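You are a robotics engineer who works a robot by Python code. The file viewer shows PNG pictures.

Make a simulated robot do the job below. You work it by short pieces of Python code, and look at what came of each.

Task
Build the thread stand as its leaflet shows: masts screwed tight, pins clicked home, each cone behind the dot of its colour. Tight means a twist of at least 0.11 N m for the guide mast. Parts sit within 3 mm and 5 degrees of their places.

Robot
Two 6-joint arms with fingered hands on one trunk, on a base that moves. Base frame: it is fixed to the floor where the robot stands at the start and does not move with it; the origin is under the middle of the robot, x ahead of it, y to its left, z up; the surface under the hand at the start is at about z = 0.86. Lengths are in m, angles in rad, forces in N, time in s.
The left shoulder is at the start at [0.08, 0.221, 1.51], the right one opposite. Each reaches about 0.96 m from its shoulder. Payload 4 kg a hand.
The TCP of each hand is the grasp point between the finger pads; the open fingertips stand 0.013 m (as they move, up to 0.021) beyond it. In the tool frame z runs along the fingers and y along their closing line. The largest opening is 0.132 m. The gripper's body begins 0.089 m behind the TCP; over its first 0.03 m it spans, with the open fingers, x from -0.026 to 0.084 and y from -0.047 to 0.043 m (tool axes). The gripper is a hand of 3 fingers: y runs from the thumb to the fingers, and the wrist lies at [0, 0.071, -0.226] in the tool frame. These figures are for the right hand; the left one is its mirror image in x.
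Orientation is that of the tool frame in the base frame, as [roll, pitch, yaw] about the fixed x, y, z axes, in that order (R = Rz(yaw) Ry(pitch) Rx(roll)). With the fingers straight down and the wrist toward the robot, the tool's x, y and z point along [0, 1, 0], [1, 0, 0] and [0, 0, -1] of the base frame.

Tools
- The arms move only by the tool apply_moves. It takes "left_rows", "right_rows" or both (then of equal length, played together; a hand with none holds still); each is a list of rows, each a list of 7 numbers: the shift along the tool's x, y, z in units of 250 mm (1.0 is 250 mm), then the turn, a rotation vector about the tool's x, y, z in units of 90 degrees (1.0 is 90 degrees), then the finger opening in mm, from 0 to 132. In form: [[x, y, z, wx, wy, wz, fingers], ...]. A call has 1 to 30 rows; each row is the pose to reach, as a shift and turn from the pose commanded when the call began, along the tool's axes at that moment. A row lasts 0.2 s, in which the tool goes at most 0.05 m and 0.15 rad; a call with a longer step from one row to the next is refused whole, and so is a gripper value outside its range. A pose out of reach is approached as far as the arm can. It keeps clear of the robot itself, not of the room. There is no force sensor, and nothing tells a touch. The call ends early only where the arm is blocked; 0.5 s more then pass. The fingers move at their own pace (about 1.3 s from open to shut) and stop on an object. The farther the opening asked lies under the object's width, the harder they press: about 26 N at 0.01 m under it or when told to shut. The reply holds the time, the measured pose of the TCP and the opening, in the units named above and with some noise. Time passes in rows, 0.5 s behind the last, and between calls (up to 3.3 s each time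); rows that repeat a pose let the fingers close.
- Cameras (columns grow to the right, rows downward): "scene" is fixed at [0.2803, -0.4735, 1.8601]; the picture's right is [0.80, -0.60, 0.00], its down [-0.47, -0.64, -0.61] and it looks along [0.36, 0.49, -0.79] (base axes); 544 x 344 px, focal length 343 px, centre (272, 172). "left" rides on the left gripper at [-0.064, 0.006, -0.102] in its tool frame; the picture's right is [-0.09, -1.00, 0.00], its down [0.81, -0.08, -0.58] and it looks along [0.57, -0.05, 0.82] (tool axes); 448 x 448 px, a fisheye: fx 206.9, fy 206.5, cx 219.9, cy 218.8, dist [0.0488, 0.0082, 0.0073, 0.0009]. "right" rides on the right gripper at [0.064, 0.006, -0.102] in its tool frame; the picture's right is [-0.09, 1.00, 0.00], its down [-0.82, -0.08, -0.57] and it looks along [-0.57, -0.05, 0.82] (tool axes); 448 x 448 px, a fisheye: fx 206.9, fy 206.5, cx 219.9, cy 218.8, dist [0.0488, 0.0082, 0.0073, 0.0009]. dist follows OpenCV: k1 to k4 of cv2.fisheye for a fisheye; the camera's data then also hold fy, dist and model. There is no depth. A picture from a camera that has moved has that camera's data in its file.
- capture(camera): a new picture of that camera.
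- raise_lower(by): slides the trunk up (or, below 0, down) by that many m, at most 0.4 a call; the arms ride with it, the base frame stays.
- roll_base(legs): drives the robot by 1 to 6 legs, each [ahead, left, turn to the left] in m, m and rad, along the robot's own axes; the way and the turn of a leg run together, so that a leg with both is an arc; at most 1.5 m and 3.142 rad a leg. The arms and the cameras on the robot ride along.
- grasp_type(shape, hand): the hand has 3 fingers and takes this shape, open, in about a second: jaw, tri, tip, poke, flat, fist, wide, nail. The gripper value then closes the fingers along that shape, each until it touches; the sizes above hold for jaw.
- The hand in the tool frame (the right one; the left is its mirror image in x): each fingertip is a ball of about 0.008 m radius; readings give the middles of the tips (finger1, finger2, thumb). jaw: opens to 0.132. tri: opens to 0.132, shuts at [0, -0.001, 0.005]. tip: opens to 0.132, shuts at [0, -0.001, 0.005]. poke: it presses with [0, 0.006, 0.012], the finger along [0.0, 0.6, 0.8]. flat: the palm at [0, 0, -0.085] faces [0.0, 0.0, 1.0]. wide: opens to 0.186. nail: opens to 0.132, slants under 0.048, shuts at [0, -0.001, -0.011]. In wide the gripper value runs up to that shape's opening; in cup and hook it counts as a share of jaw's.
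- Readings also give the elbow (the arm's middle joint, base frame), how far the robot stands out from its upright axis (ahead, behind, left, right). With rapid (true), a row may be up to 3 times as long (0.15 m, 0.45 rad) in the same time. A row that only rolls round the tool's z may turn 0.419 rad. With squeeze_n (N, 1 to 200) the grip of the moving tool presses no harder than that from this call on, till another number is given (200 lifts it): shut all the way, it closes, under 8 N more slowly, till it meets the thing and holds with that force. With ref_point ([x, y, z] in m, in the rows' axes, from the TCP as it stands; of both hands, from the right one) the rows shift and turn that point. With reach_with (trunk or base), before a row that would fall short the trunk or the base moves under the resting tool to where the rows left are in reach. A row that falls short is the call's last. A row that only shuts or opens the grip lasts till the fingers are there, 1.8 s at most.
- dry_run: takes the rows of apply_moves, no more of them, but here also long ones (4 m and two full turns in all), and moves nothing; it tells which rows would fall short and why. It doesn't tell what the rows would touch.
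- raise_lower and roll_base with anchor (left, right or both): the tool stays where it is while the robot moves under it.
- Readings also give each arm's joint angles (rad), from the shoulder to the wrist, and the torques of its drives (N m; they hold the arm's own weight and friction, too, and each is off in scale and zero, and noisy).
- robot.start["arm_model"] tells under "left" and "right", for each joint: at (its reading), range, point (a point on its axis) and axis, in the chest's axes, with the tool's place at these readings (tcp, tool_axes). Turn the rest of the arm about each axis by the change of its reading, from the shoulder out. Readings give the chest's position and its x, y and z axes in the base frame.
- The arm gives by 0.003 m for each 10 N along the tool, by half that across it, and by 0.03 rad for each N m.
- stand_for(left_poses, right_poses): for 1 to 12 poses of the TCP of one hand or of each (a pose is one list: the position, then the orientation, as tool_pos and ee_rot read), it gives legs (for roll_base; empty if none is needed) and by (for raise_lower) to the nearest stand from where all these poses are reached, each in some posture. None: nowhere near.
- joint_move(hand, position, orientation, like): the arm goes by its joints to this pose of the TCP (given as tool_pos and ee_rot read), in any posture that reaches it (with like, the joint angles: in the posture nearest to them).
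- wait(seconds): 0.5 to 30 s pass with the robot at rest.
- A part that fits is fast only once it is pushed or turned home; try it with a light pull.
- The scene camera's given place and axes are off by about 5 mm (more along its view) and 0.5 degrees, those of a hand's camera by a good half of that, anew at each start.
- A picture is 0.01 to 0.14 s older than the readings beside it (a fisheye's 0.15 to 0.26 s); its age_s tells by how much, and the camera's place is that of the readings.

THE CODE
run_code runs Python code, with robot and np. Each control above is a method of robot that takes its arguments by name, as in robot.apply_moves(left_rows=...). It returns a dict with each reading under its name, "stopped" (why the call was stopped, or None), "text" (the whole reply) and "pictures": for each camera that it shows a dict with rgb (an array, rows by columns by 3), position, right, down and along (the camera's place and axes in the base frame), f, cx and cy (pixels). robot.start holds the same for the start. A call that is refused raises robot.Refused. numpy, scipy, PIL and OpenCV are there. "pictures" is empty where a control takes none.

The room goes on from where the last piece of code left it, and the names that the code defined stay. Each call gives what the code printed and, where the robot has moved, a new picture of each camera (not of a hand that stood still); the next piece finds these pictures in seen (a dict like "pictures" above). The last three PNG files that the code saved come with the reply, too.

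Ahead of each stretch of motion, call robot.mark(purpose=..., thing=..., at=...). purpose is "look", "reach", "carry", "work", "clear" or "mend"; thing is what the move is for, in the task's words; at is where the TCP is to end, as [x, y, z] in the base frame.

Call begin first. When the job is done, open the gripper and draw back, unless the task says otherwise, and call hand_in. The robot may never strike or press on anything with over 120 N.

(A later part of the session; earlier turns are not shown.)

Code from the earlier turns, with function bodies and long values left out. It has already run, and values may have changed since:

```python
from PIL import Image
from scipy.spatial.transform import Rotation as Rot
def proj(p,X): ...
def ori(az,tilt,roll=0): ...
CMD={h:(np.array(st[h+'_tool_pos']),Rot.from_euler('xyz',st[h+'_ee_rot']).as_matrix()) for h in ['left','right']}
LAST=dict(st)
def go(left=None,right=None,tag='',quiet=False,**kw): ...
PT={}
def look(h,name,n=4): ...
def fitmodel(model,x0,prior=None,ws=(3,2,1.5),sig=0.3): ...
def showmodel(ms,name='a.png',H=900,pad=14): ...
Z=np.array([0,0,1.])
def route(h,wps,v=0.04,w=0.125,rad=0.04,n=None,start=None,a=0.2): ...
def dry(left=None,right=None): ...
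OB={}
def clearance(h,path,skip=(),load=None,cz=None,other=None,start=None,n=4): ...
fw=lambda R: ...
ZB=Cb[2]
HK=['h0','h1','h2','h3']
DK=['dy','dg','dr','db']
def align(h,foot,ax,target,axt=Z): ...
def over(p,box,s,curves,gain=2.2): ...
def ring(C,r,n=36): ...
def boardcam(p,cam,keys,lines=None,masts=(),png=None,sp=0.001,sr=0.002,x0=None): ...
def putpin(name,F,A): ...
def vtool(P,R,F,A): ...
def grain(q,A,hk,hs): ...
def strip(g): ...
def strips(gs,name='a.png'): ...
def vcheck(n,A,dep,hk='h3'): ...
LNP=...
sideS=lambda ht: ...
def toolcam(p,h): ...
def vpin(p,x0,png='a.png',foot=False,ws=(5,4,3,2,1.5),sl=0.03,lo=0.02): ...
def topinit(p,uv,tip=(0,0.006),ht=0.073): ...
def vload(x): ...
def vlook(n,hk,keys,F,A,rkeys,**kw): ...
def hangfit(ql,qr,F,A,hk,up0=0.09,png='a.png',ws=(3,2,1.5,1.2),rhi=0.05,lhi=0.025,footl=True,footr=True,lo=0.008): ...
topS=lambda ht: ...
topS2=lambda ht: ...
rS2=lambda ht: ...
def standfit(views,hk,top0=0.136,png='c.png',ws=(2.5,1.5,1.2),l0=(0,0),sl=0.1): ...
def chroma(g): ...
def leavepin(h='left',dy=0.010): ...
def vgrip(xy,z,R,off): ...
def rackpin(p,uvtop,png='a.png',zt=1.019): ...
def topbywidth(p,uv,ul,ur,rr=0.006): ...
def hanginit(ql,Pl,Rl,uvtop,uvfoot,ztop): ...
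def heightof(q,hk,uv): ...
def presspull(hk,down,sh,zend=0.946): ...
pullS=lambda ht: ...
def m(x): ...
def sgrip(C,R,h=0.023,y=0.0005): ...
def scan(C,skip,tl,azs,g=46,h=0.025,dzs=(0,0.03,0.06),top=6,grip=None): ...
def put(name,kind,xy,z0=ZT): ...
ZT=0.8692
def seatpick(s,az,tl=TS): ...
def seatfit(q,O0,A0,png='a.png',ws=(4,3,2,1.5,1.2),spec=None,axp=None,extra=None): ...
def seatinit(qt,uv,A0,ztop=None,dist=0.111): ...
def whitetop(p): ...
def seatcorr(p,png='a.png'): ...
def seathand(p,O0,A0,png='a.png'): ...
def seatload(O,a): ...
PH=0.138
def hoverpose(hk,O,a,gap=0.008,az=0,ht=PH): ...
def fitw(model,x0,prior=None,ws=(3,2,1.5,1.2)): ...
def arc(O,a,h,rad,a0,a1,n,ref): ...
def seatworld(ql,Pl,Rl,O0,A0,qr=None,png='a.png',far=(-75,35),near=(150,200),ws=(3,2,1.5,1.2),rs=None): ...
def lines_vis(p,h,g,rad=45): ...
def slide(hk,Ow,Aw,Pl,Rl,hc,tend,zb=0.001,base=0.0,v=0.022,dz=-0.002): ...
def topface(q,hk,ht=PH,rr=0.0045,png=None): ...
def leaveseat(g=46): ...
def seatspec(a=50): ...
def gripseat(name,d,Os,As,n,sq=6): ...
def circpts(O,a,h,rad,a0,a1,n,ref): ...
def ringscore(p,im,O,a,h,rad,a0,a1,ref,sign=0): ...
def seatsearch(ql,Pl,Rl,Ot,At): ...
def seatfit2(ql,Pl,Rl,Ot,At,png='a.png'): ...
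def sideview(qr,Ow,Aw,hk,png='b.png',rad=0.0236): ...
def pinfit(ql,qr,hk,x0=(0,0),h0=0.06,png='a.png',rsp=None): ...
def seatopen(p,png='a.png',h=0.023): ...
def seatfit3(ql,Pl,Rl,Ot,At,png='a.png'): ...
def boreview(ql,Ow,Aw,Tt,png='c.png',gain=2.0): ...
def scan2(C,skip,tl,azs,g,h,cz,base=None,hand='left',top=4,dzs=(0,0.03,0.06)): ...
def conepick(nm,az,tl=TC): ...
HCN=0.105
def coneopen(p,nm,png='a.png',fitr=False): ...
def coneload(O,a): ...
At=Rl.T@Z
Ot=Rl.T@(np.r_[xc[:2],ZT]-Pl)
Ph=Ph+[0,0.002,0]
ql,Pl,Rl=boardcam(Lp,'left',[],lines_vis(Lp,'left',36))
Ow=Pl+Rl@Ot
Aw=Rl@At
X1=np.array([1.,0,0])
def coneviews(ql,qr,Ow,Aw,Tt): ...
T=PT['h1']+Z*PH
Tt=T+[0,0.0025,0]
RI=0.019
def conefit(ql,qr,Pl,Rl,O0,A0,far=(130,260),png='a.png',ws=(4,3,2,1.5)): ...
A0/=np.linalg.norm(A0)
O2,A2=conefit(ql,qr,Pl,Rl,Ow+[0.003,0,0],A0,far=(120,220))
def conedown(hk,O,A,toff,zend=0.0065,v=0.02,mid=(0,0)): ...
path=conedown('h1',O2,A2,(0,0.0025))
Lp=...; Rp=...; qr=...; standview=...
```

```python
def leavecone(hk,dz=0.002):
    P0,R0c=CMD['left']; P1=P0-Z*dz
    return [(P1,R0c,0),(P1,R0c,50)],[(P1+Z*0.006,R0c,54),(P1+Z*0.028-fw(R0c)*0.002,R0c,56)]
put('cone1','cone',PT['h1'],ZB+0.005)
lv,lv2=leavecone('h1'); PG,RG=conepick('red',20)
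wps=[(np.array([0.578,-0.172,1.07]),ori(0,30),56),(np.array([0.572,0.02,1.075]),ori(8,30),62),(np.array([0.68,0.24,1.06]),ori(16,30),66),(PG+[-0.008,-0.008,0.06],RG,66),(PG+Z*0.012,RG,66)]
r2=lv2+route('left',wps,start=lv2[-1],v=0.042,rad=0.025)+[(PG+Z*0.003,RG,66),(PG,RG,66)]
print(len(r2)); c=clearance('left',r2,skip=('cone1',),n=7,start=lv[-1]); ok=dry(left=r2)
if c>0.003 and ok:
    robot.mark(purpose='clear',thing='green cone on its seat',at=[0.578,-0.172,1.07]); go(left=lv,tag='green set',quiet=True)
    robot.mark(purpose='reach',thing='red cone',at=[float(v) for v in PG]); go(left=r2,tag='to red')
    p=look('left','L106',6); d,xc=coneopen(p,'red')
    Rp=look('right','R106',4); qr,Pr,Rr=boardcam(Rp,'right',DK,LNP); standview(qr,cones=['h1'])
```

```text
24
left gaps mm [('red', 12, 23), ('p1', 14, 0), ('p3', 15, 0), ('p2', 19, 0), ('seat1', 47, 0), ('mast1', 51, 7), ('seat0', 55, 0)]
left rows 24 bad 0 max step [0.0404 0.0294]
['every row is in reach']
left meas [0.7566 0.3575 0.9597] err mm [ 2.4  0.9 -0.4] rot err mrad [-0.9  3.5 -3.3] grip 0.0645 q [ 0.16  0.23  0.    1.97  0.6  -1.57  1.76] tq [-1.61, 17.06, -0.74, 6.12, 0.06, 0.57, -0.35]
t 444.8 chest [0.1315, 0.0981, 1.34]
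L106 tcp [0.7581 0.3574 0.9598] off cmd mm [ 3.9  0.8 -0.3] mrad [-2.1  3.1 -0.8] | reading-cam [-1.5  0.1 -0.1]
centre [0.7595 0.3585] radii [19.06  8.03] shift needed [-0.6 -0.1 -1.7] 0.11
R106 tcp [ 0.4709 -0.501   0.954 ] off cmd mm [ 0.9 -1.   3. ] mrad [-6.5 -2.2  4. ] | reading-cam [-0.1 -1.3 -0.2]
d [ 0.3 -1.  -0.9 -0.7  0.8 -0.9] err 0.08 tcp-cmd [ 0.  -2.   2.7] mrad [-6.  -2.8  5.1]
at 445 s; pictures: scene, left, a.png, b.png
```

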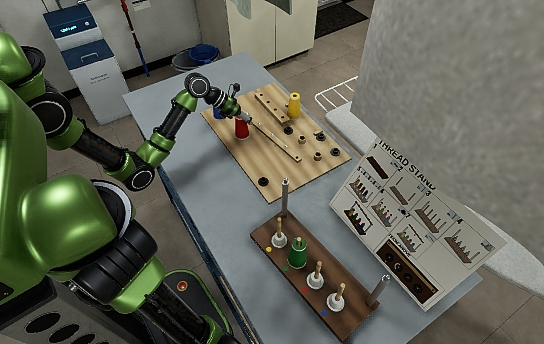

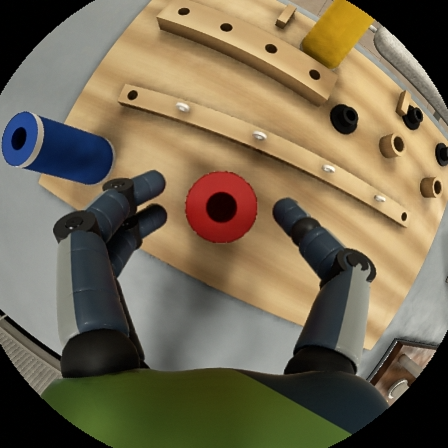

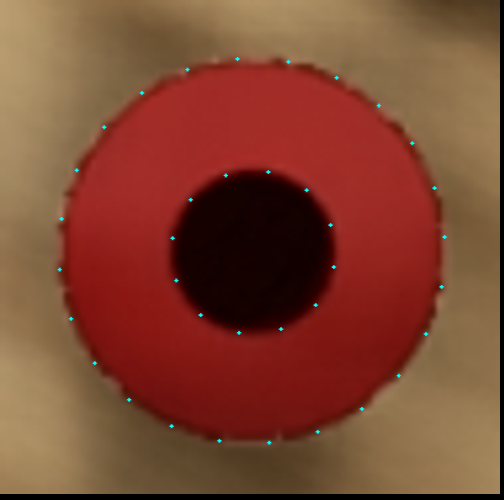

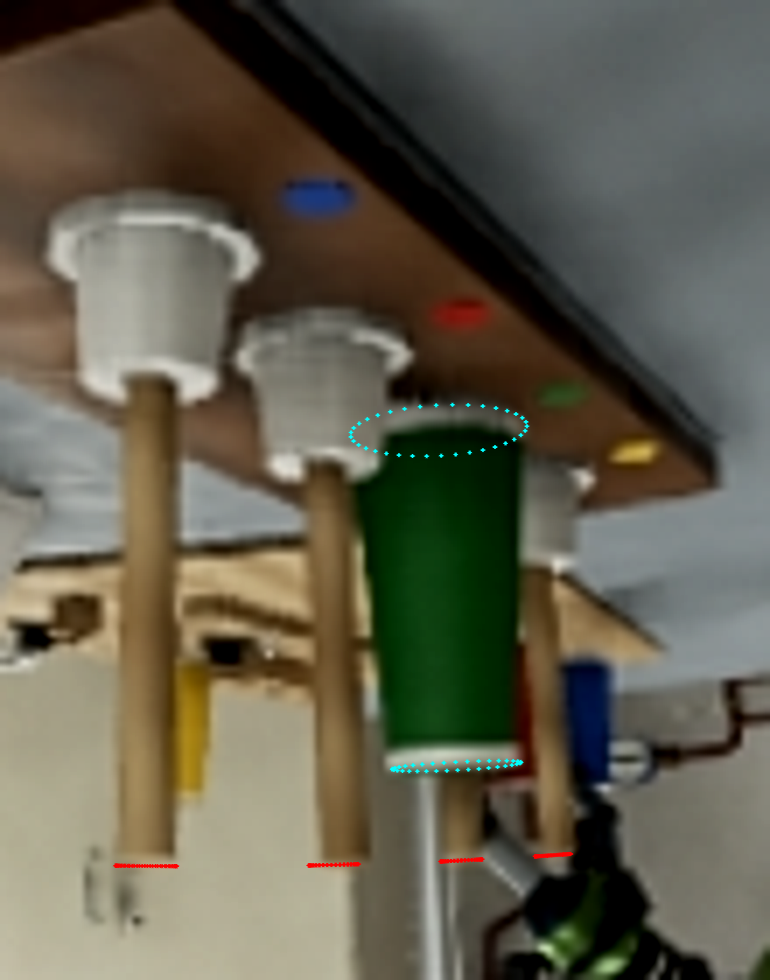

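```python
def gripcone(nm,d,n):
    P0,R0c=CMD['left']; P1=P0+[d[0]*0.7,d[1]*0.7,0]
    go(left=[(P1,R0c,0)],tag='grip '+nm,squeeze_n=12,quiet=True); print(LAST['left_fingertips'],LAST['left_grip_width'])
    p=look('left','L'+n,4); d,xc=coneopen(p,nm,png='c.png'); Pl,Rl=p['tcp']; At=Rl.T@Z; Ot=Rl.T@(np.r_[xc[:2],ZT]-Pl)
    D=Rot.from_rotvec(np.array([0,-1,0])*np.radians(2.2)).as_matrix(); Ct=np.array([0,0,0.0045]); Ot=Ct+D@(Ot-Ct); At=D@At
    print((Ot*1000).round(1),np.degrees(np.arctan2(-At[0],-At[2])).round(1)); OB.pop(nm); return Ot,At
Ot,At=gripcone('red',d,'107')
toff=np.array([-0.0048,-0.0031])
Ph,Rh=hoverpose('h2',Ot,At,0.014); Ph=Ph+np.r_[toff*0.6,0]+[0,-0.001,0]; print(Ph)
P0,R0c=CMD['left']
wps=[(P0+[0,0,0.04],R0c,0),(np.array([0.71,0.26,1.07]),ori(15,29),0),(np.array([0.60,0.07,1.135]),ori(5,28),0),(np.array([0.578,-0.05,1.14]),ori(1,28),0),(Ph+[-0.002,0.025,0.013],Rh,0),(Ph+Z*0.003,Rh,0)]
path=route('left',wps,v=0.036,rad=0.03)+[(Ph+Z*0.001,Rh,0),(Ph,Rh,0)]
print(len(path)); c=clearance('left',path,load=coneload(Ot,At),n=6); ok=dry(left=path)
def conelook(n,hk,Ot,At,toff):
    Lp=look('left','L'+n,6); Rp=look('right','R'+n,4)
    ql,Pl,Rl=boardcam(Lp,'left',[],lines_vis(Lp,'left',36)); qr,Pr,Rr=boardcam(Rp,'right',[k for k in DK],LNP)
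    O,A=conefit(ql,qr,Pl,Rl,Pl+Rl@Ot,Rl@At,far=(170,250),png='c.png'); T=PT[hk]+Z*PH; print('bottom - nominal top',((O-T)*1000).round(1)); coneviews(ql,qr,O,A,T+np.r_[toff,0]); return O,A,ql,qr,Pl,Rl
if ok and c>0.005 and abs(np.degrees(np.arctan2(-At[0],-At[2]))-27.7)<1:
    robot.mark(purpose='carry',thing='red cone',at=[float(v) for v in Ph]); go(left=path,tag='red to h2')
    O2,A2,ql,qr,Pl,Rl=conelook('108','h2',Ot,At,toff)
```

```text
[[-0.0119, 0.0225, 0.0052], [0.0111, 0.0243, 0.0059], [-0.0002, -0.0285, 0.0031]] 0.0361
L107 tcp [0.755  0.3581 0.9577] off cmd mm [ 1.2  1.6 -2.4] mrad [ 0.2  3.3 -0.1] | reading-cam [0.7 0.9 1. ]
centre [0.7575 0.3586] radii [19.08  8.07] shift needed [ 0.6 -0.7  0.4] 0.15
[38.9 -0.5 79.6] 27.6
[ 0.5836 -0.2635  1.1243]
26
left gaps mm [('table', 7, 0), ('p1', 15, 25), ('p2', 29, 20), ('p3', 30, 18), ('mast1', 32, 15), ('bar', 37, 0)]
11 [0.614 0.094 1.127] [-0.53  0.43  0.    2.38  0.34 -2.01  2.3 ] 0.384 elb [0.37 0.23 1.01] BAD
12 [0.6   0.063 1.134] [-0.62  0.46  0.    2.37  0.29 -2.01  2.33] 0.378 elb [0.37 0.21 1.02] BAD
13 [0.592 0.028 1.137] [-0.7   0.49  0.    2.32  0.24 -1.99  2.35] 0.363 elb [0.37 0.19 1.03] BAD
left rows 26 bad 3 max step [0.0359 0.0275]
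['every row is in reach']
left meas [ 0.5864 -0.2608  1.1242] err mm [ 2.8  2.7 -0.1] rot err mrad [3.7 0.2 3.2] grip 0.0347 q [-1.08  0.83  0.    1.5  -0.02 -1.51  2.47] tq [-1.69, 30.15, -0.75, 6.67, -0.47, 0.71, -0.34]
t 452.5 chest [0.131, 0.0972, 1.3402]
L108 tcp [ 0.5888 -0.2625  1.1231] off cmd mm [ 5.2  1.  -1.2] mrad [1.6 1.9 3.6] | reading-cam [-2.4  1.7  1.1]
R108 tcp [ 0.471  -0.501   0.9539] off cmd mm [ 1.  -1.   2.9] mrad [-6.4 -2.   4. ] | reading-cam [-0.1 -1.4 -0.3]
d [-0.6  2.   0.1 -2.9 -1.2 -0.5] err 0.11 tcp-cmd [ 2.8  1.5 -1. ] mrad [2.6 5.  3.8]
d [ 0.4 -1.1 -0.8 -0.9  0.6 -1.1] err 0.08 tcp-cmd [ 0.  -1.9  2.5] mrad [-5.7 -3.   5. ]
sd [0.05 0.06 0.24 1.27 1.73] err 0.16 axis [0.024 0.001 1.   ] in hand [40.3 -0.5 79.2] [28.7  0.3] tips above bottom 84.9
bottom - nominal top [-4.4 -2.4 13.6]
at 453 s; pictures: scene, left, c.png, b.png, a.png
```

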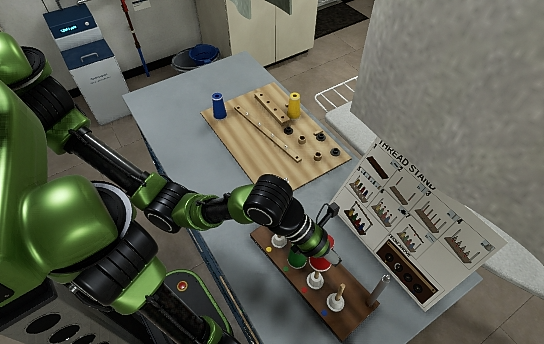

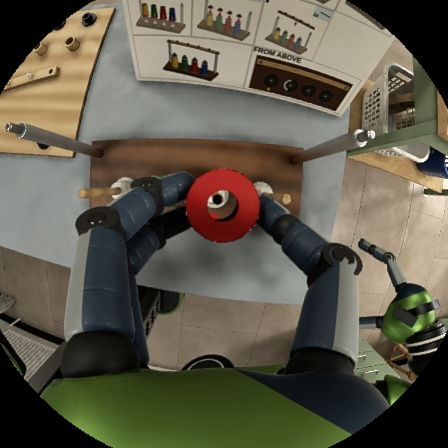

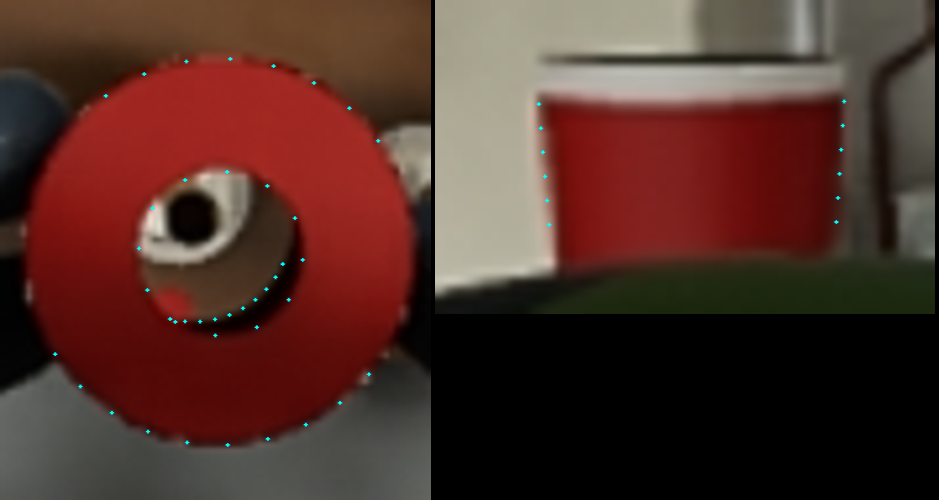

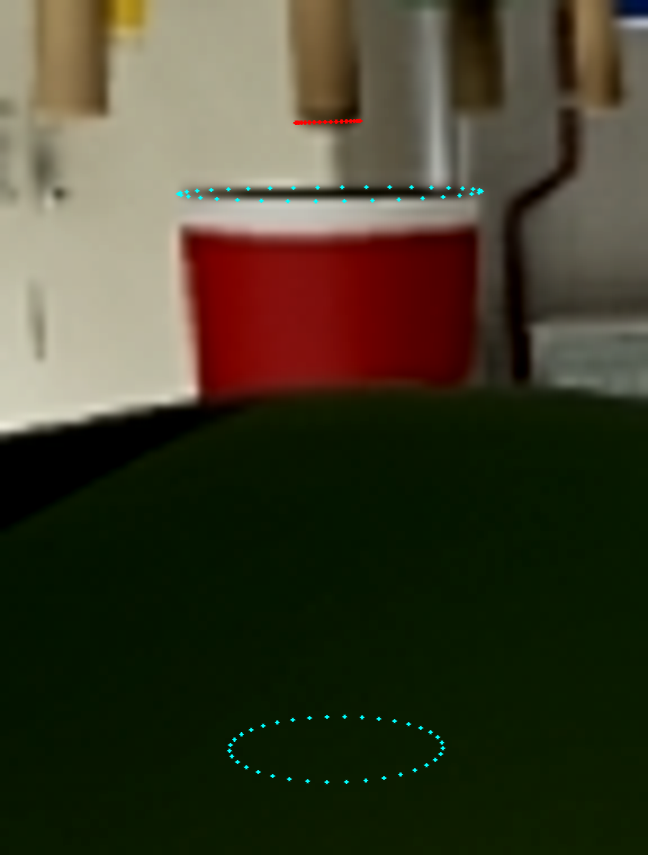

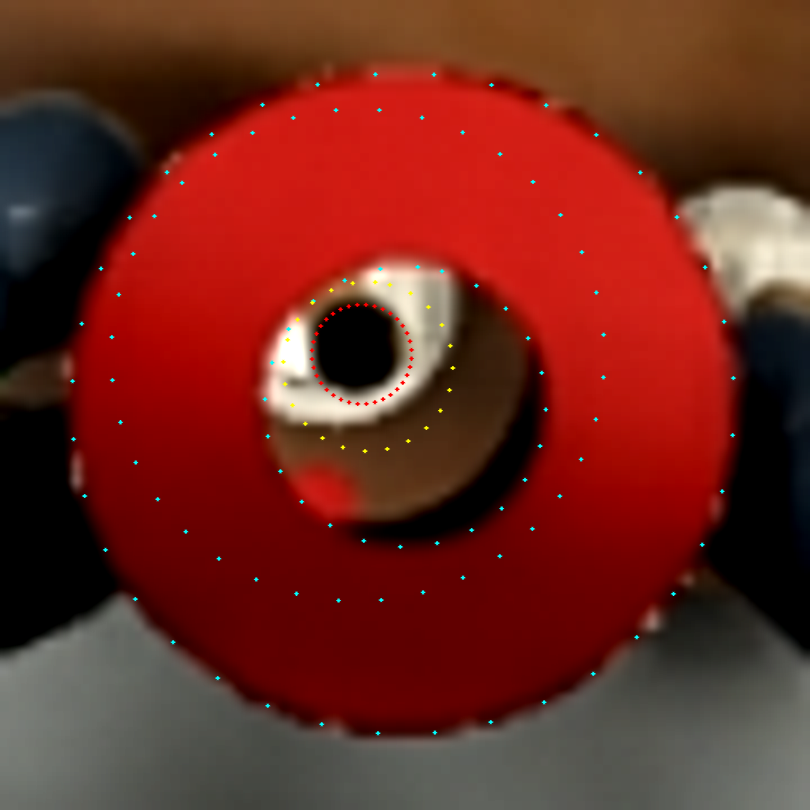

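```python
path=conedown('h2',O2,A2,toff,zend=0.0062,mid=(0.0016,0.001)); print([round((CMD['left'][0][2]-p_[0][2])*1000) for p_ in path])
clearance('left',[(p_,r_,36) for p_,r_,g_ in path])
if dry(left=path):
    robot.mark(purpose='carry',thing='red cone onto its seat',at=[float(v) for v in path[-1][0]])
    go(left=path,tag='red down'); print(LAST['left_fingertips'])
    Lp=look('left','L109',6); Rp=look('right','R109',4)
    qr,Pr,Rr=boardcam(Rp,'right',['db','dr','dg'],LNP); standview(qr,cones=['h2'])
    ql,Pl,Rl=boardcam(Lp,'left',[],lines_vis(Lp,'left',36))
    def topview(ql,hk,png='a.png'):
        T=PT[hk]+Z*PH; u=proj(ql,T)[0].round().astype(int)
        Image.fromarray(over(ql,(u[0]-48,u[1]-48,u[0]+48,u[1]+48),7,[(ring(T,0.006),(255,0,0)),(ring(PT[hk]+Z*0.111,0.019),(0,255,255))],1.3)).save(png)
    topview(ql,'h2')
```

```text
[12, 31, 50, 70, 89, 108, 120, 130, 139, 144, 146]
left gaps mm [('cone1', 10, 10), ('p1', 12, 8), ('p2', 19, 10), ('p0', 23, 9)]
left rows 11 bad 0 max step [0.0193 0.0131]
['every row is in reach']
left meas [ 0.589  -0.2584  0.9786] err mm [ 3.2  2.8 -0.2] rot err mrad [-1.8  8.5  3.8] grip 0.0347 q [-1.08  0.63  0.    1.41 -0.03 -1.2   2.47] tq [-1.66, 27.49, -0.74, 7.55, -0.63, 0.69, -0.31]
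t 455.3 chest [0.1309, 0.0973, 1.3402]
[[-0.0119, 0.0225, 0.0052], [0.0122, 0.0232, 0.0047], [-0.0001, -0.027, 0.005]]
L109 tcp [ 0.5896 -0.2598  0.9769] off cmd mm [ 3.8  1.4 -1.9] mrad [-0.6  7.8  4.5] | reading-cam [-0.6  1.4  1.7]
R109 tcp [ 0.471  -0.5011  0.9539] off cmd mm [ 1.  -1.1  2.9] mrad [-6.4 -2.   3.9] | reading-cam [ 0.  -1.4 -0.3]
d [ 0.6 -1.1 -0.9 -0.8 -0.  -0.3] err 0.07 tcp-cmd [-0.1 -2.   2.5] mrad [-5.7 -2.6  4.1]
d [ 0.   1.9 -0.6 -1.  -0.5  0.6] err 0.12 tcp-cmd [ 1.8  1.3 -1. ] mrad [-0.3  8.8  3.8]
at 455 s; pictures: scene, left, b.png, a.png
```

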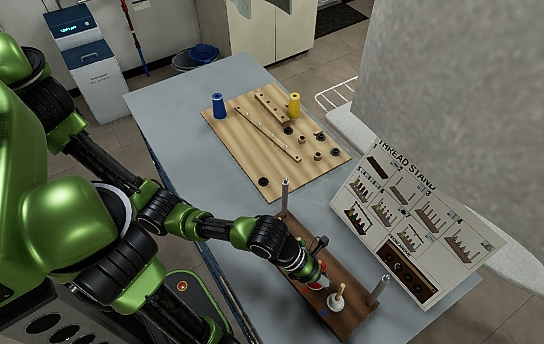

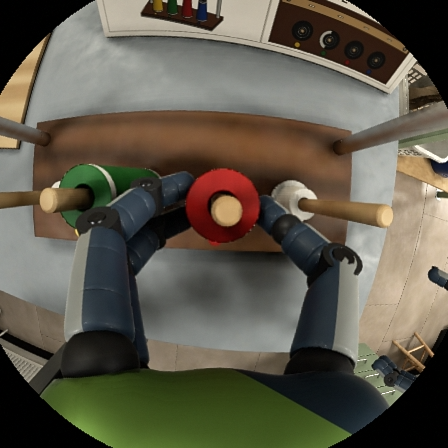

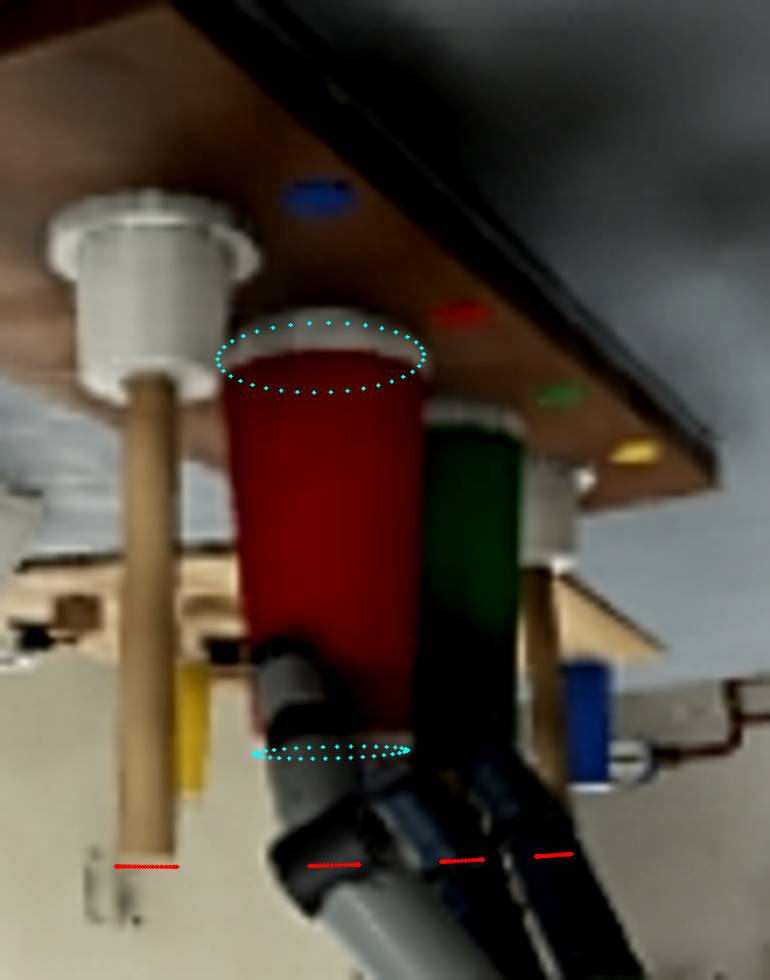

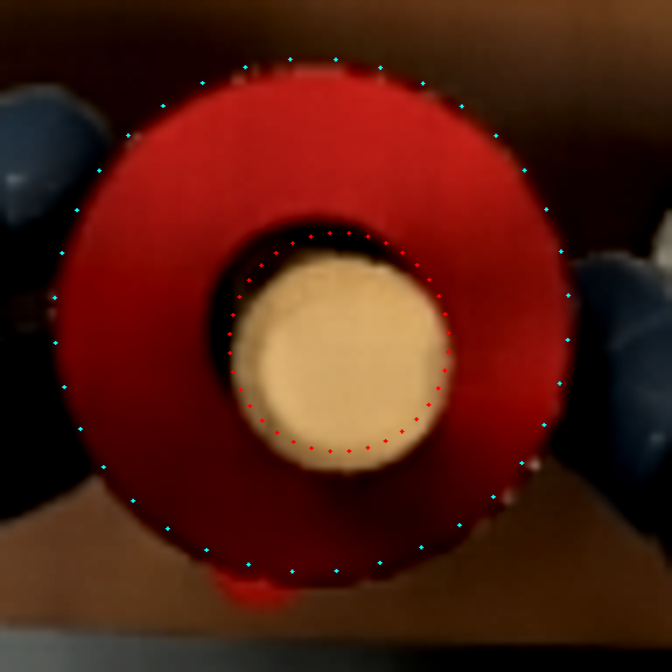

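```python
put('cone2','cone',PT['h2'],ZB+0.005)
lv,lv2=leavecone('h2'); PG,RG=conepick('blue',30)
wps=[(np.array([0.58,-0.252,1.07]),ori(0,30),56),(np.array([0.572,0.02,1.075]),ori(8,30),62),(np.array([0.67,0.28,1.06]),ori(20,31),66),(PG+[-0.008,-0.012,0.06],RG,66),(PG+Z*0.012,RG,66)]
r2=lv2+route('left',wps,start=lv2[-1],v=0.045,rad=0.025)+[(PG+Z*0.003,RG,66),(PG,RG,66)]
print(len(r2)); c=clearance('left',r2,skip=('cone2',),n=7,start=lv[-1]); ok=len(r2)<=30 and dry(left=r2)
if c>0.003 and ok:
    robot.mark(purpose='clear',thing='red cone on its seat',at=[0.58,-0.252,1.07]); go(left=lv,tag='red set',quiet=True)
    robot.mark(purpose='reach',thing='blue cone',at=[float(v) for v in PG]); go(left=r2,tag='to blue')
    p=look('left','L110',6); d,xc=coneopen(p,'blue')
    Rp=look('right','R110',4); qr,Pr,Rr=boardcam(Rp,'right',DK,LNP); standview(qr,cones=['h1','h2'])
```

```text
28
left gaps mm [('cone1', 4, 0), ('blue', 12, 27), ('p2', 14, 0), ('p0', 16, 0), ('p1', 19, 0), ('p3', 36, 7), ('seat2', 48, 0)]
left rows 28 bad 0 max step [0.0436 0.0342]
['every row is in reach']
left meas [0.7429 0.5048 0.9572] err mm [ 0.2  2.4 -2.9] rot err mrad [4.4 5.5 0.8] grip 0.0649 q [ 0.44  0.28  0.    1.9   0.65 -1.6   1.68] tq [-0.87, 18.43, -0.76, 6.05, 0.16, 0.56, -0.38]
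t 462.7 chest [0.1301, 0.0999, 1.3402]
L110 tcp [0.7445 0.5034 0.9574] off cmd mm [ 1.8  1.1 -2.6] mrad [ 2.7  3.8 -0.6] | reading-cam [-1.6  1.4 -0.2]
centre [0.7465 0.5043] radii [19.05  8.02] shift needed [ 0.3 -0.7  0.6] 0.07
R110 tcp [ 0.4709 -0.5007  0.9542] off cmd mm [ 0.9 -0.7  3.2] mrad [-6.7 -2.1  3.9] | reading-cam [ 0.  -1.3 -0.3]
d [ 0.6 -1.  -0.8 -0.8  0.5 -0.3] err 0.07 tcp-cmd [-0.1 -1.5  2.8] mrad [-6.  -2.5  4.5]
at 463 s; pictures: scene, left, a.png, b.png
```

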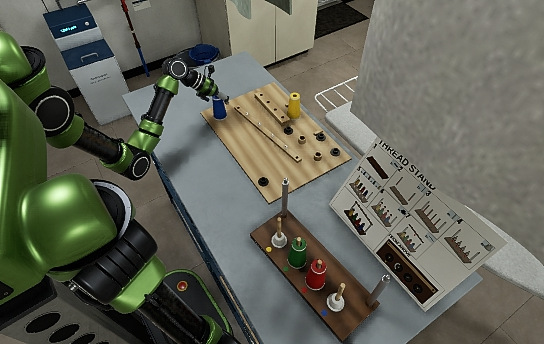

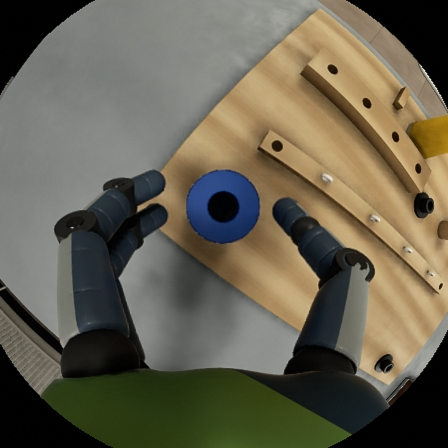

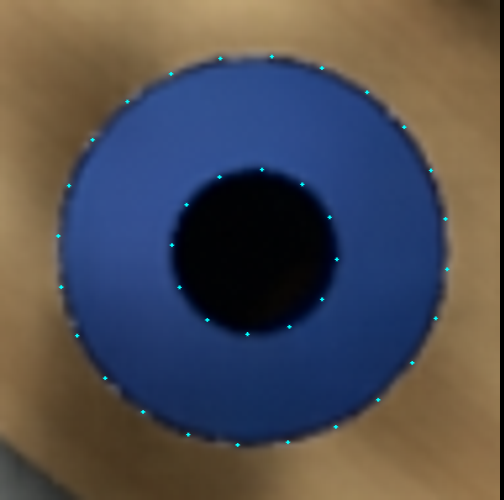

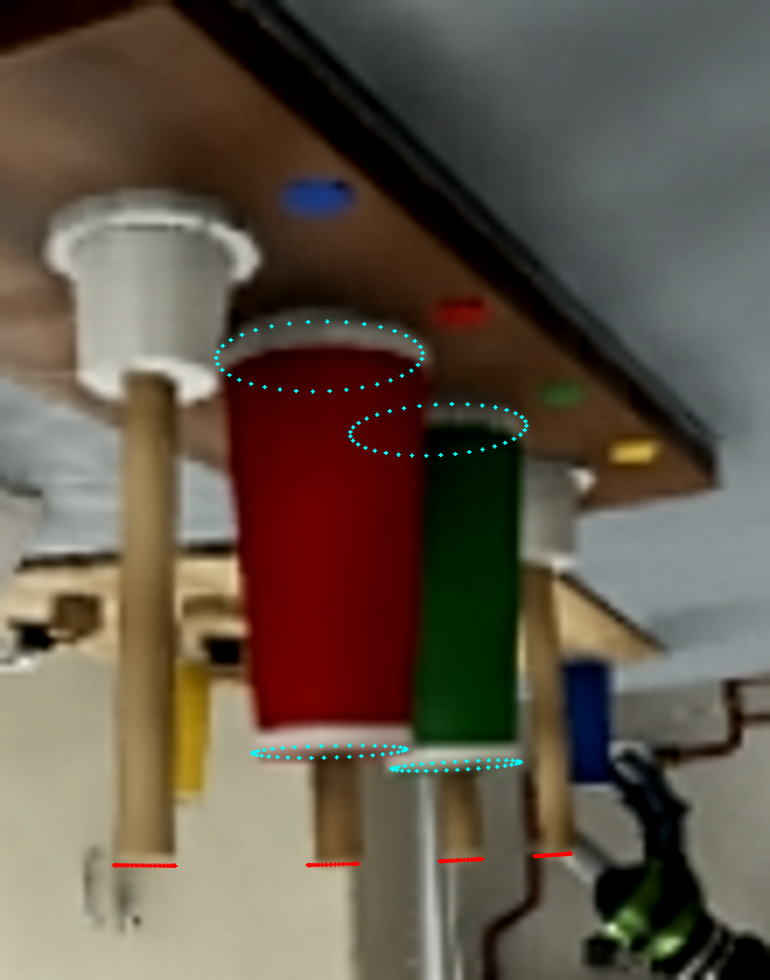

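```python
Ot,At=gripcone('blue',d,'111')
toff=np.array([0.0002,0.001])
Ph,Rh=hoverpose('h3',Ot,At,0.014); Ph=Ph+np.r_[toff*0.6,0]+[0,-0.001,0]; print(Ph)
P0,R0c=CMD['left']
wps=[(P0+[0,0,0.04],R0c,0),(np.array([0.72,0.30,1.06]),ori(18,30),0),(np.array([0.61,0.07,1.13]),ori(5,32),0),(np.array([0.579,-0.05,1.138]),ori(1,31),0),(Ph+[-0.002,0.025,0.013],Rh,0),(Ph+Z*0.003,Rh,0)]
path=route('left',wps,v=0.041,rad=0.03)+[(Ph+Z*0.001,Rh,0),(Ph,Rh,0)]
print(len(path)); c=clearance('left',path,load=coneload(Ot,At),n=6); ok=len(path)<=30 and dry(left=path)
if ok and c>0.005 and abs(np.degrees(np.arctan2(-At[0],-At[2]))-27.7)<1:
    robot.mark(purpose='carry',thing='blue cone',at=[float(v) for v in Ph]); go(left=path,tag='blue to h3')
    O2,A2,ql,qr,Pl,Rl=conelook('112','h3',Ot,At,toff)
```

```text
[[-0.0116, 0.0235, 0.0048], [0.0117, 0.0256, 0.0052], [0.0011, -0.025, 0.0039]] 0.0341
L111 tcp [0.7445 0.5032 0.9576] off cmd mm [ 1.6  1.4 -2.4] mrad [ 2.9  3.7 -0.9] | reading-cam [-1.6  1.4 -0.3]
centre [0.7456 0.505 ] radii [19.27  8.15] shift needed [-0.6  0.2  0.5] 0.13
[39.7  0.6 79.2] 27.7
[ 0.5901 -0.3424  1.1243]
29
left gaps mm [('table', 8, 0), ('p0', 15, 28), ('mast1', 26, 16), ('p1', 28, 22), ('p2', 28, 21), ('p3', 28, 18)]
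left rows 29 bad 0 max step [0.0407 0.0402]
['every row is in reach']
left meas [ 0.5926 -0.3391  1.1221] err mm [ 2.5  3.3 -2.2] rot err mrad [-1.2  2.4 -2.9] grip 0.0331 q [-1.12  1.02  0.    1.11 -0.04 -1.31  2.51] tq [-1.09, 33.66, -0.81, 7.35, -0.53, 0.66, -0.34]
t 471.0 chest [0.1309, 0.0967, 1.3394]
L112 tcp [ 0.5933 -0.3398  1.1225] off cmd mm [ 3.2  2.6 -1.8] mrad [-2.7  5.3 -1.6] | reading-cam [-0.7  0.7 -0.4]
R112 tcp [ 0.471  -0.5012  0.9538] off cmd mm [ 1.  -1.2  2.8] mrad [-6.3 -2.   3.9] | reading-cam [-0.1 -1.3 -0.2]
d [ 0.1  0.9  0.4 -1.2  0.2 -0.1] err 0.08 tcp-cmd [ 2.2  2.4 -2.1] mrad [-3.1  6.4 -1.6]
d [ 0.5 -0.9 -0.9 -0.7  0.8 -0.9] err 0.09 tcp-cmd [-0.  -2.1  2.6] mrad [-5.7 -2.7  5. ]
sd [0.05 0.06 0.24 1.16 1.68] err 0.17 axis [-0.032  0.022  0.999] in hand [35.8 -0.4 79.5] [25.5  1.3] tips above bottom 83.1
bottom - nominal top [ 2.8 -0.6 14.4]
at 471 s; pictures: scene, left, c.png, b.png, a.png
```

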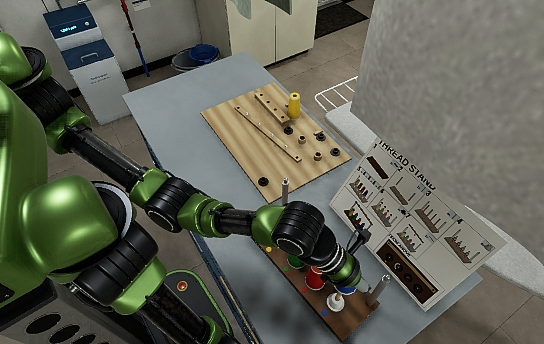

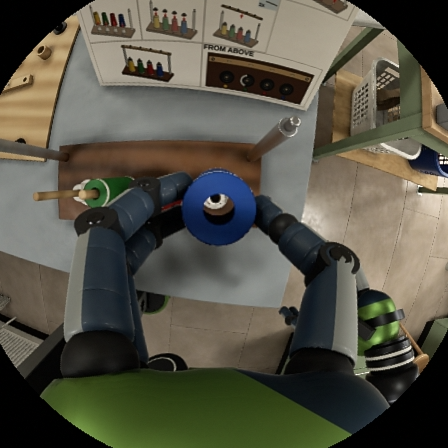

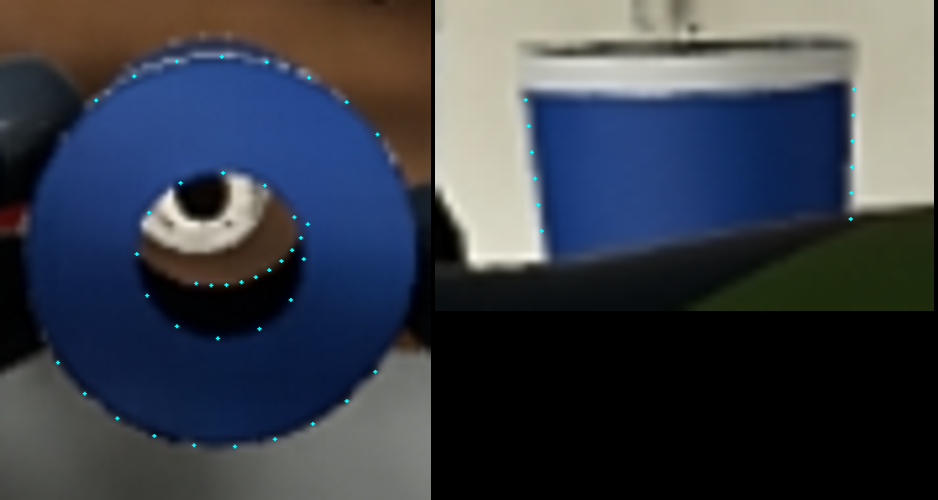

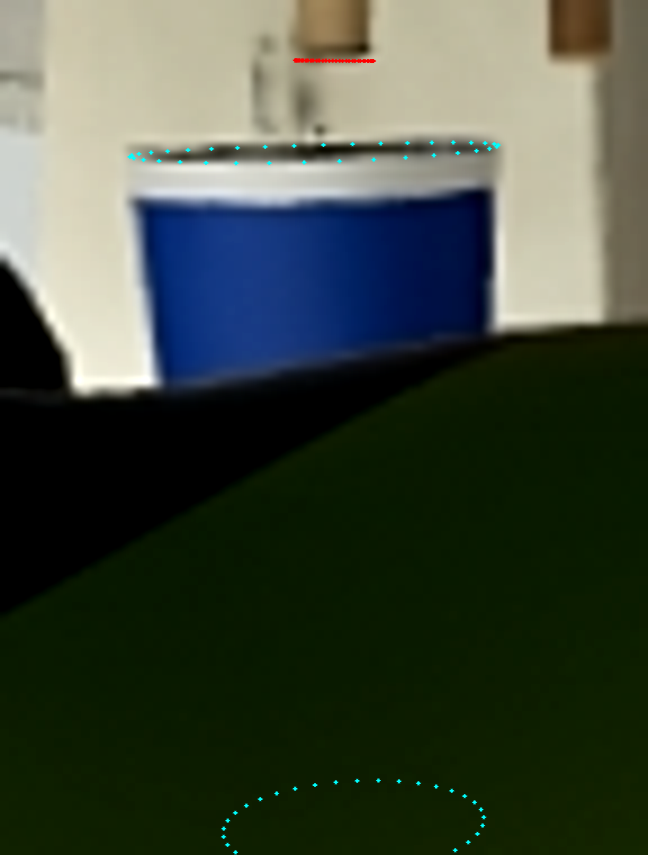

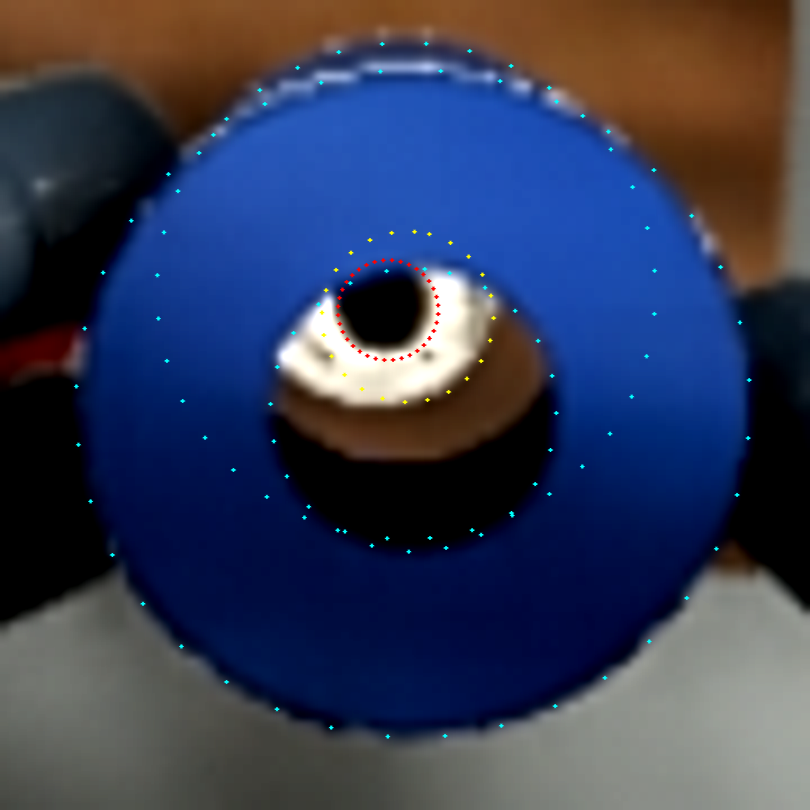

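```python
path=conedown('h3',O2,A2,toff,zend=0.0062); print([round((CMD['left'][0][2]-p_[0][2])*1000) for p_ in path])
c=clearance('left',[(p_,r_,36) for p_,r_,g_ in path],n=6)
if dry(left=path) and c>0.004:
    robot.mark(purpose='carry',thing='blue cone onto its seat',at=[float(v) for v in path[-1][0]])
    go(left=path,tag='blue down'); print(LAST['left_fingertips'])
    Lp=look('left','L113',6); Rp=look('right','R113',4)
    qr,Pr,Rr=boardcam(Rp,'right',['db','dr','dg'],LNP); standview(qr,cones=['h3'])
    ql,Pl,Rl=boardcam(Lp,'left',[],lines_vis(Lp,'left',36)); topview(ql,'h3')
```

```text
[12, 31, 50, 70, 89, 109, 120, 130, 139, 144, 146]
left gaps mm [('p0', 10, 6), ('cone2', 13, 10), ('p1', 21, 10), ('seat3', 45, 10), ('mast2', 56, 10), ('seat2', 59, 10)]
left rows 11 bad 0 max step [0.0194 0.0211]
['every row is in reach']
left meas [ 0.5936 -0.3417  0.9771] err mm [ 3.4  2.1 -1.1] rot err mrad [-0.9  0.5  0.4] grip 0.0329 q [-1.12  0.9   0.    0.92 -0.04 -1.03  2.53] tq [-1.18, 32.62, -1.04, 7.12, -0.31, 0.64, -0.3]
t 473.5 chest [0.1308, 0.0969, 1.3395]
[[-0.0116, 0.0235, 0.0048], [0.0117, 0.0252, 0.0054], [0.0011, -0.025, 0.0039]]
L113 tcp [ 0.5939 -0.342   0.9772] off cmd mm [ 3.8  1.8 -1. ] mrad [-0.8  1.9  0.5] | reading-cam [-0.3  0.3 -0.1]
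R113 tcp [ 0.4709 -0.501   0.954 ] off cmd mm [ 0.9 -1.   3. ] mrad [-6.6 -2.2  4. ] | reading-cam [ 0.  -1.4 -0.2]
d [ 0.4 -1.1 -0.7 -0.7  0.2  0.5] err 0.07 tcp-cmd [-0.  -1.8  2.5] mrad [-5.7 -2.   3.9]
d [-0.1  1.9 -0.5 -1.7 -1.9  0.4] err 0.07 tcp-cmd [ 1.8  2.  -0.2] mrad [ 0.9  3.7 -0.2]
at 474 s; pictures: scene, left, b.png, a.png
```

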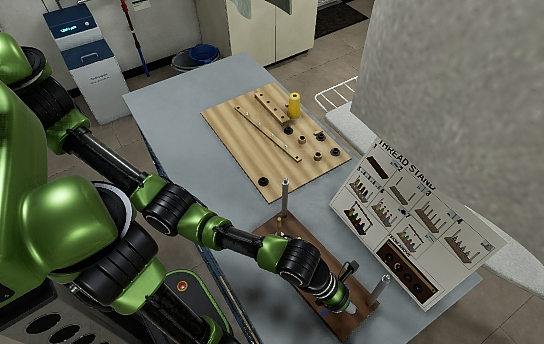

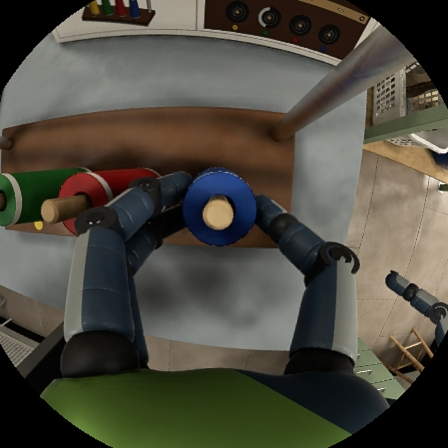

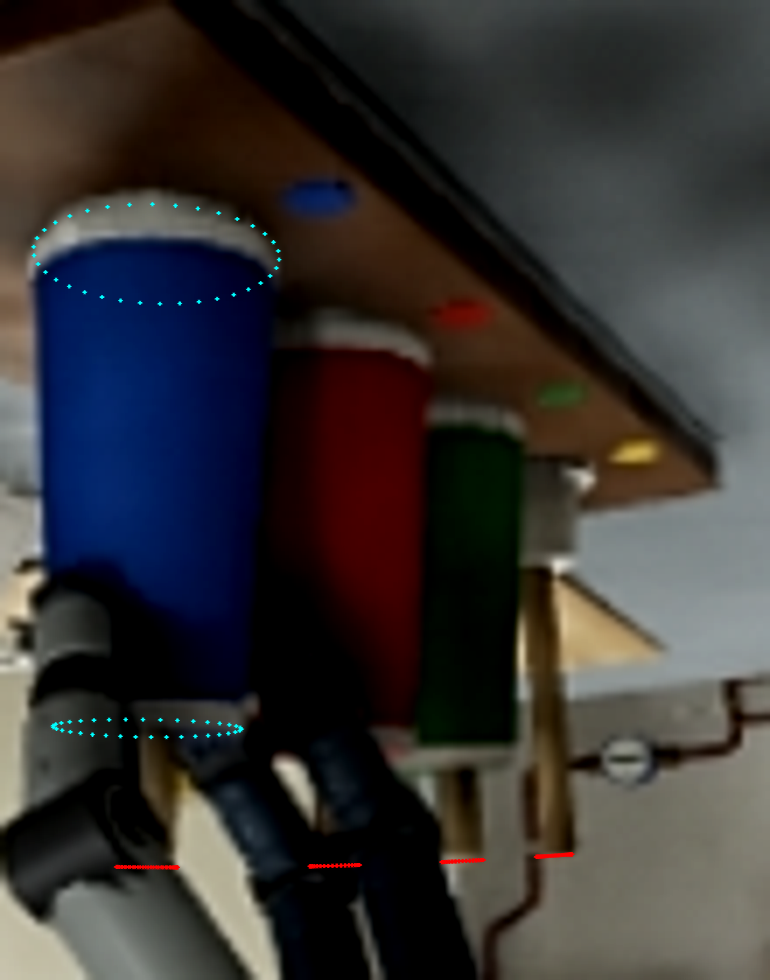

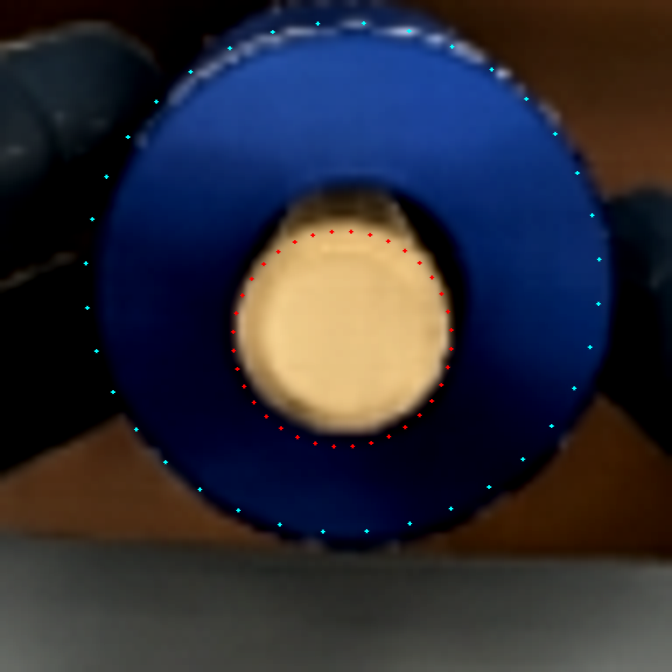

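```python
put('cone3','cone',PT['h3'],ZB+0.005)
lv,lv2=leavecone('h3',0.0018); PG,RG=conepick('yellow',25)
wps=[(np.array([0.583,-0.332,1.07]),ori(0,30),56),(np.array([0.574,0.02,1.075]),ori(8,30),62),(np.array([0.70,0.16,1.07]),ori(17,30),66),(PG+[-0.014,-0.008,0.06],RG,66),(PG+Z*0.012,RG,66)]
r2=lv2+route('left',wps,start=lv2[-1],v=0.047,rad=0.03)+[(PG+Z*0.003,RG,66),(PG,RG,66)]
print(len(r2)); c=clearance('left',r2,skip=('cone3',),n=7,start=lv[-1]); ok=len(r2)<=30 and dry(left=r2)
if c>0.003 and ok:
    robot.mark(purpose='clear',thing='blue cone on its seat',at=[0.583,-0.332,1.07]); go(left=lv,tag='blue set',quiet=True)
    robot.mark(purpose='reach',thing='yellow cone',at=[float(v) for v in PG]); go(left=r2,tag='to yellow')
    p=look('left','L114',6); d,xc=coneopen(p,'yellow')
    Rp=look('right','R114',4); qr,Pr,Rr=boardcam(Rp,'right',DK,LNP); standview(qr,cones=['h1','h2','h3'])
```

```text
29
left gaps mm [('cone2', 7, 0), ('yellow', 12, 28), ('p1', 16, 0), ('p0', 17, 0), ('p2', 35, 7), ('p3', 36, 9), ('mast1', 42, 13)]
left rows 29 bad 0 max step [0.0458 0.0382]
['every row is in reach']
left meas [0.9885 0.3205 0.9578] err mm [ 2.5  2.6 -2.3] rot err mrad [-3.9  1.   3.5] grip 0.0647 q [ 0.03  0.83  0.    0.96  0.51 -1.11  1.72] tq [-0.95, 30.79, -0.89, 7.44, 0.12, 0.54, -0.32]
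t 481.1 chest [0.1326, 0.0989, 1.3396]
L114 tcp [0.9894 0.321  0.9571] off cmd mm [ 3.5  3.1 -3. ] mrad [-1.6  0.9  2.1] | reading-cam [-0.9 -0.5  0.7]
centre [0.9895 0.3215] radii [18.83  7.92] shift needed [-1.7 -0.9  1. ] 0.1
R114 tcp [ 0.471  -0.5011  0.9539] off cmd mm [ 1.  -1.1  2.9] mrad [-6.4 -2.1  3.9] | reading-cam [-0.1 -1.3 -0.2]
d [ 0.4 -0.9 -0.9 -0.5  1.1 -0.2] err 0.08 tcp-cmd [-0.  -1.9  2.6] mrad [-5.7 -1.9  4.9]
at 481 s; pictures: scene, left, a.png, b.png
```

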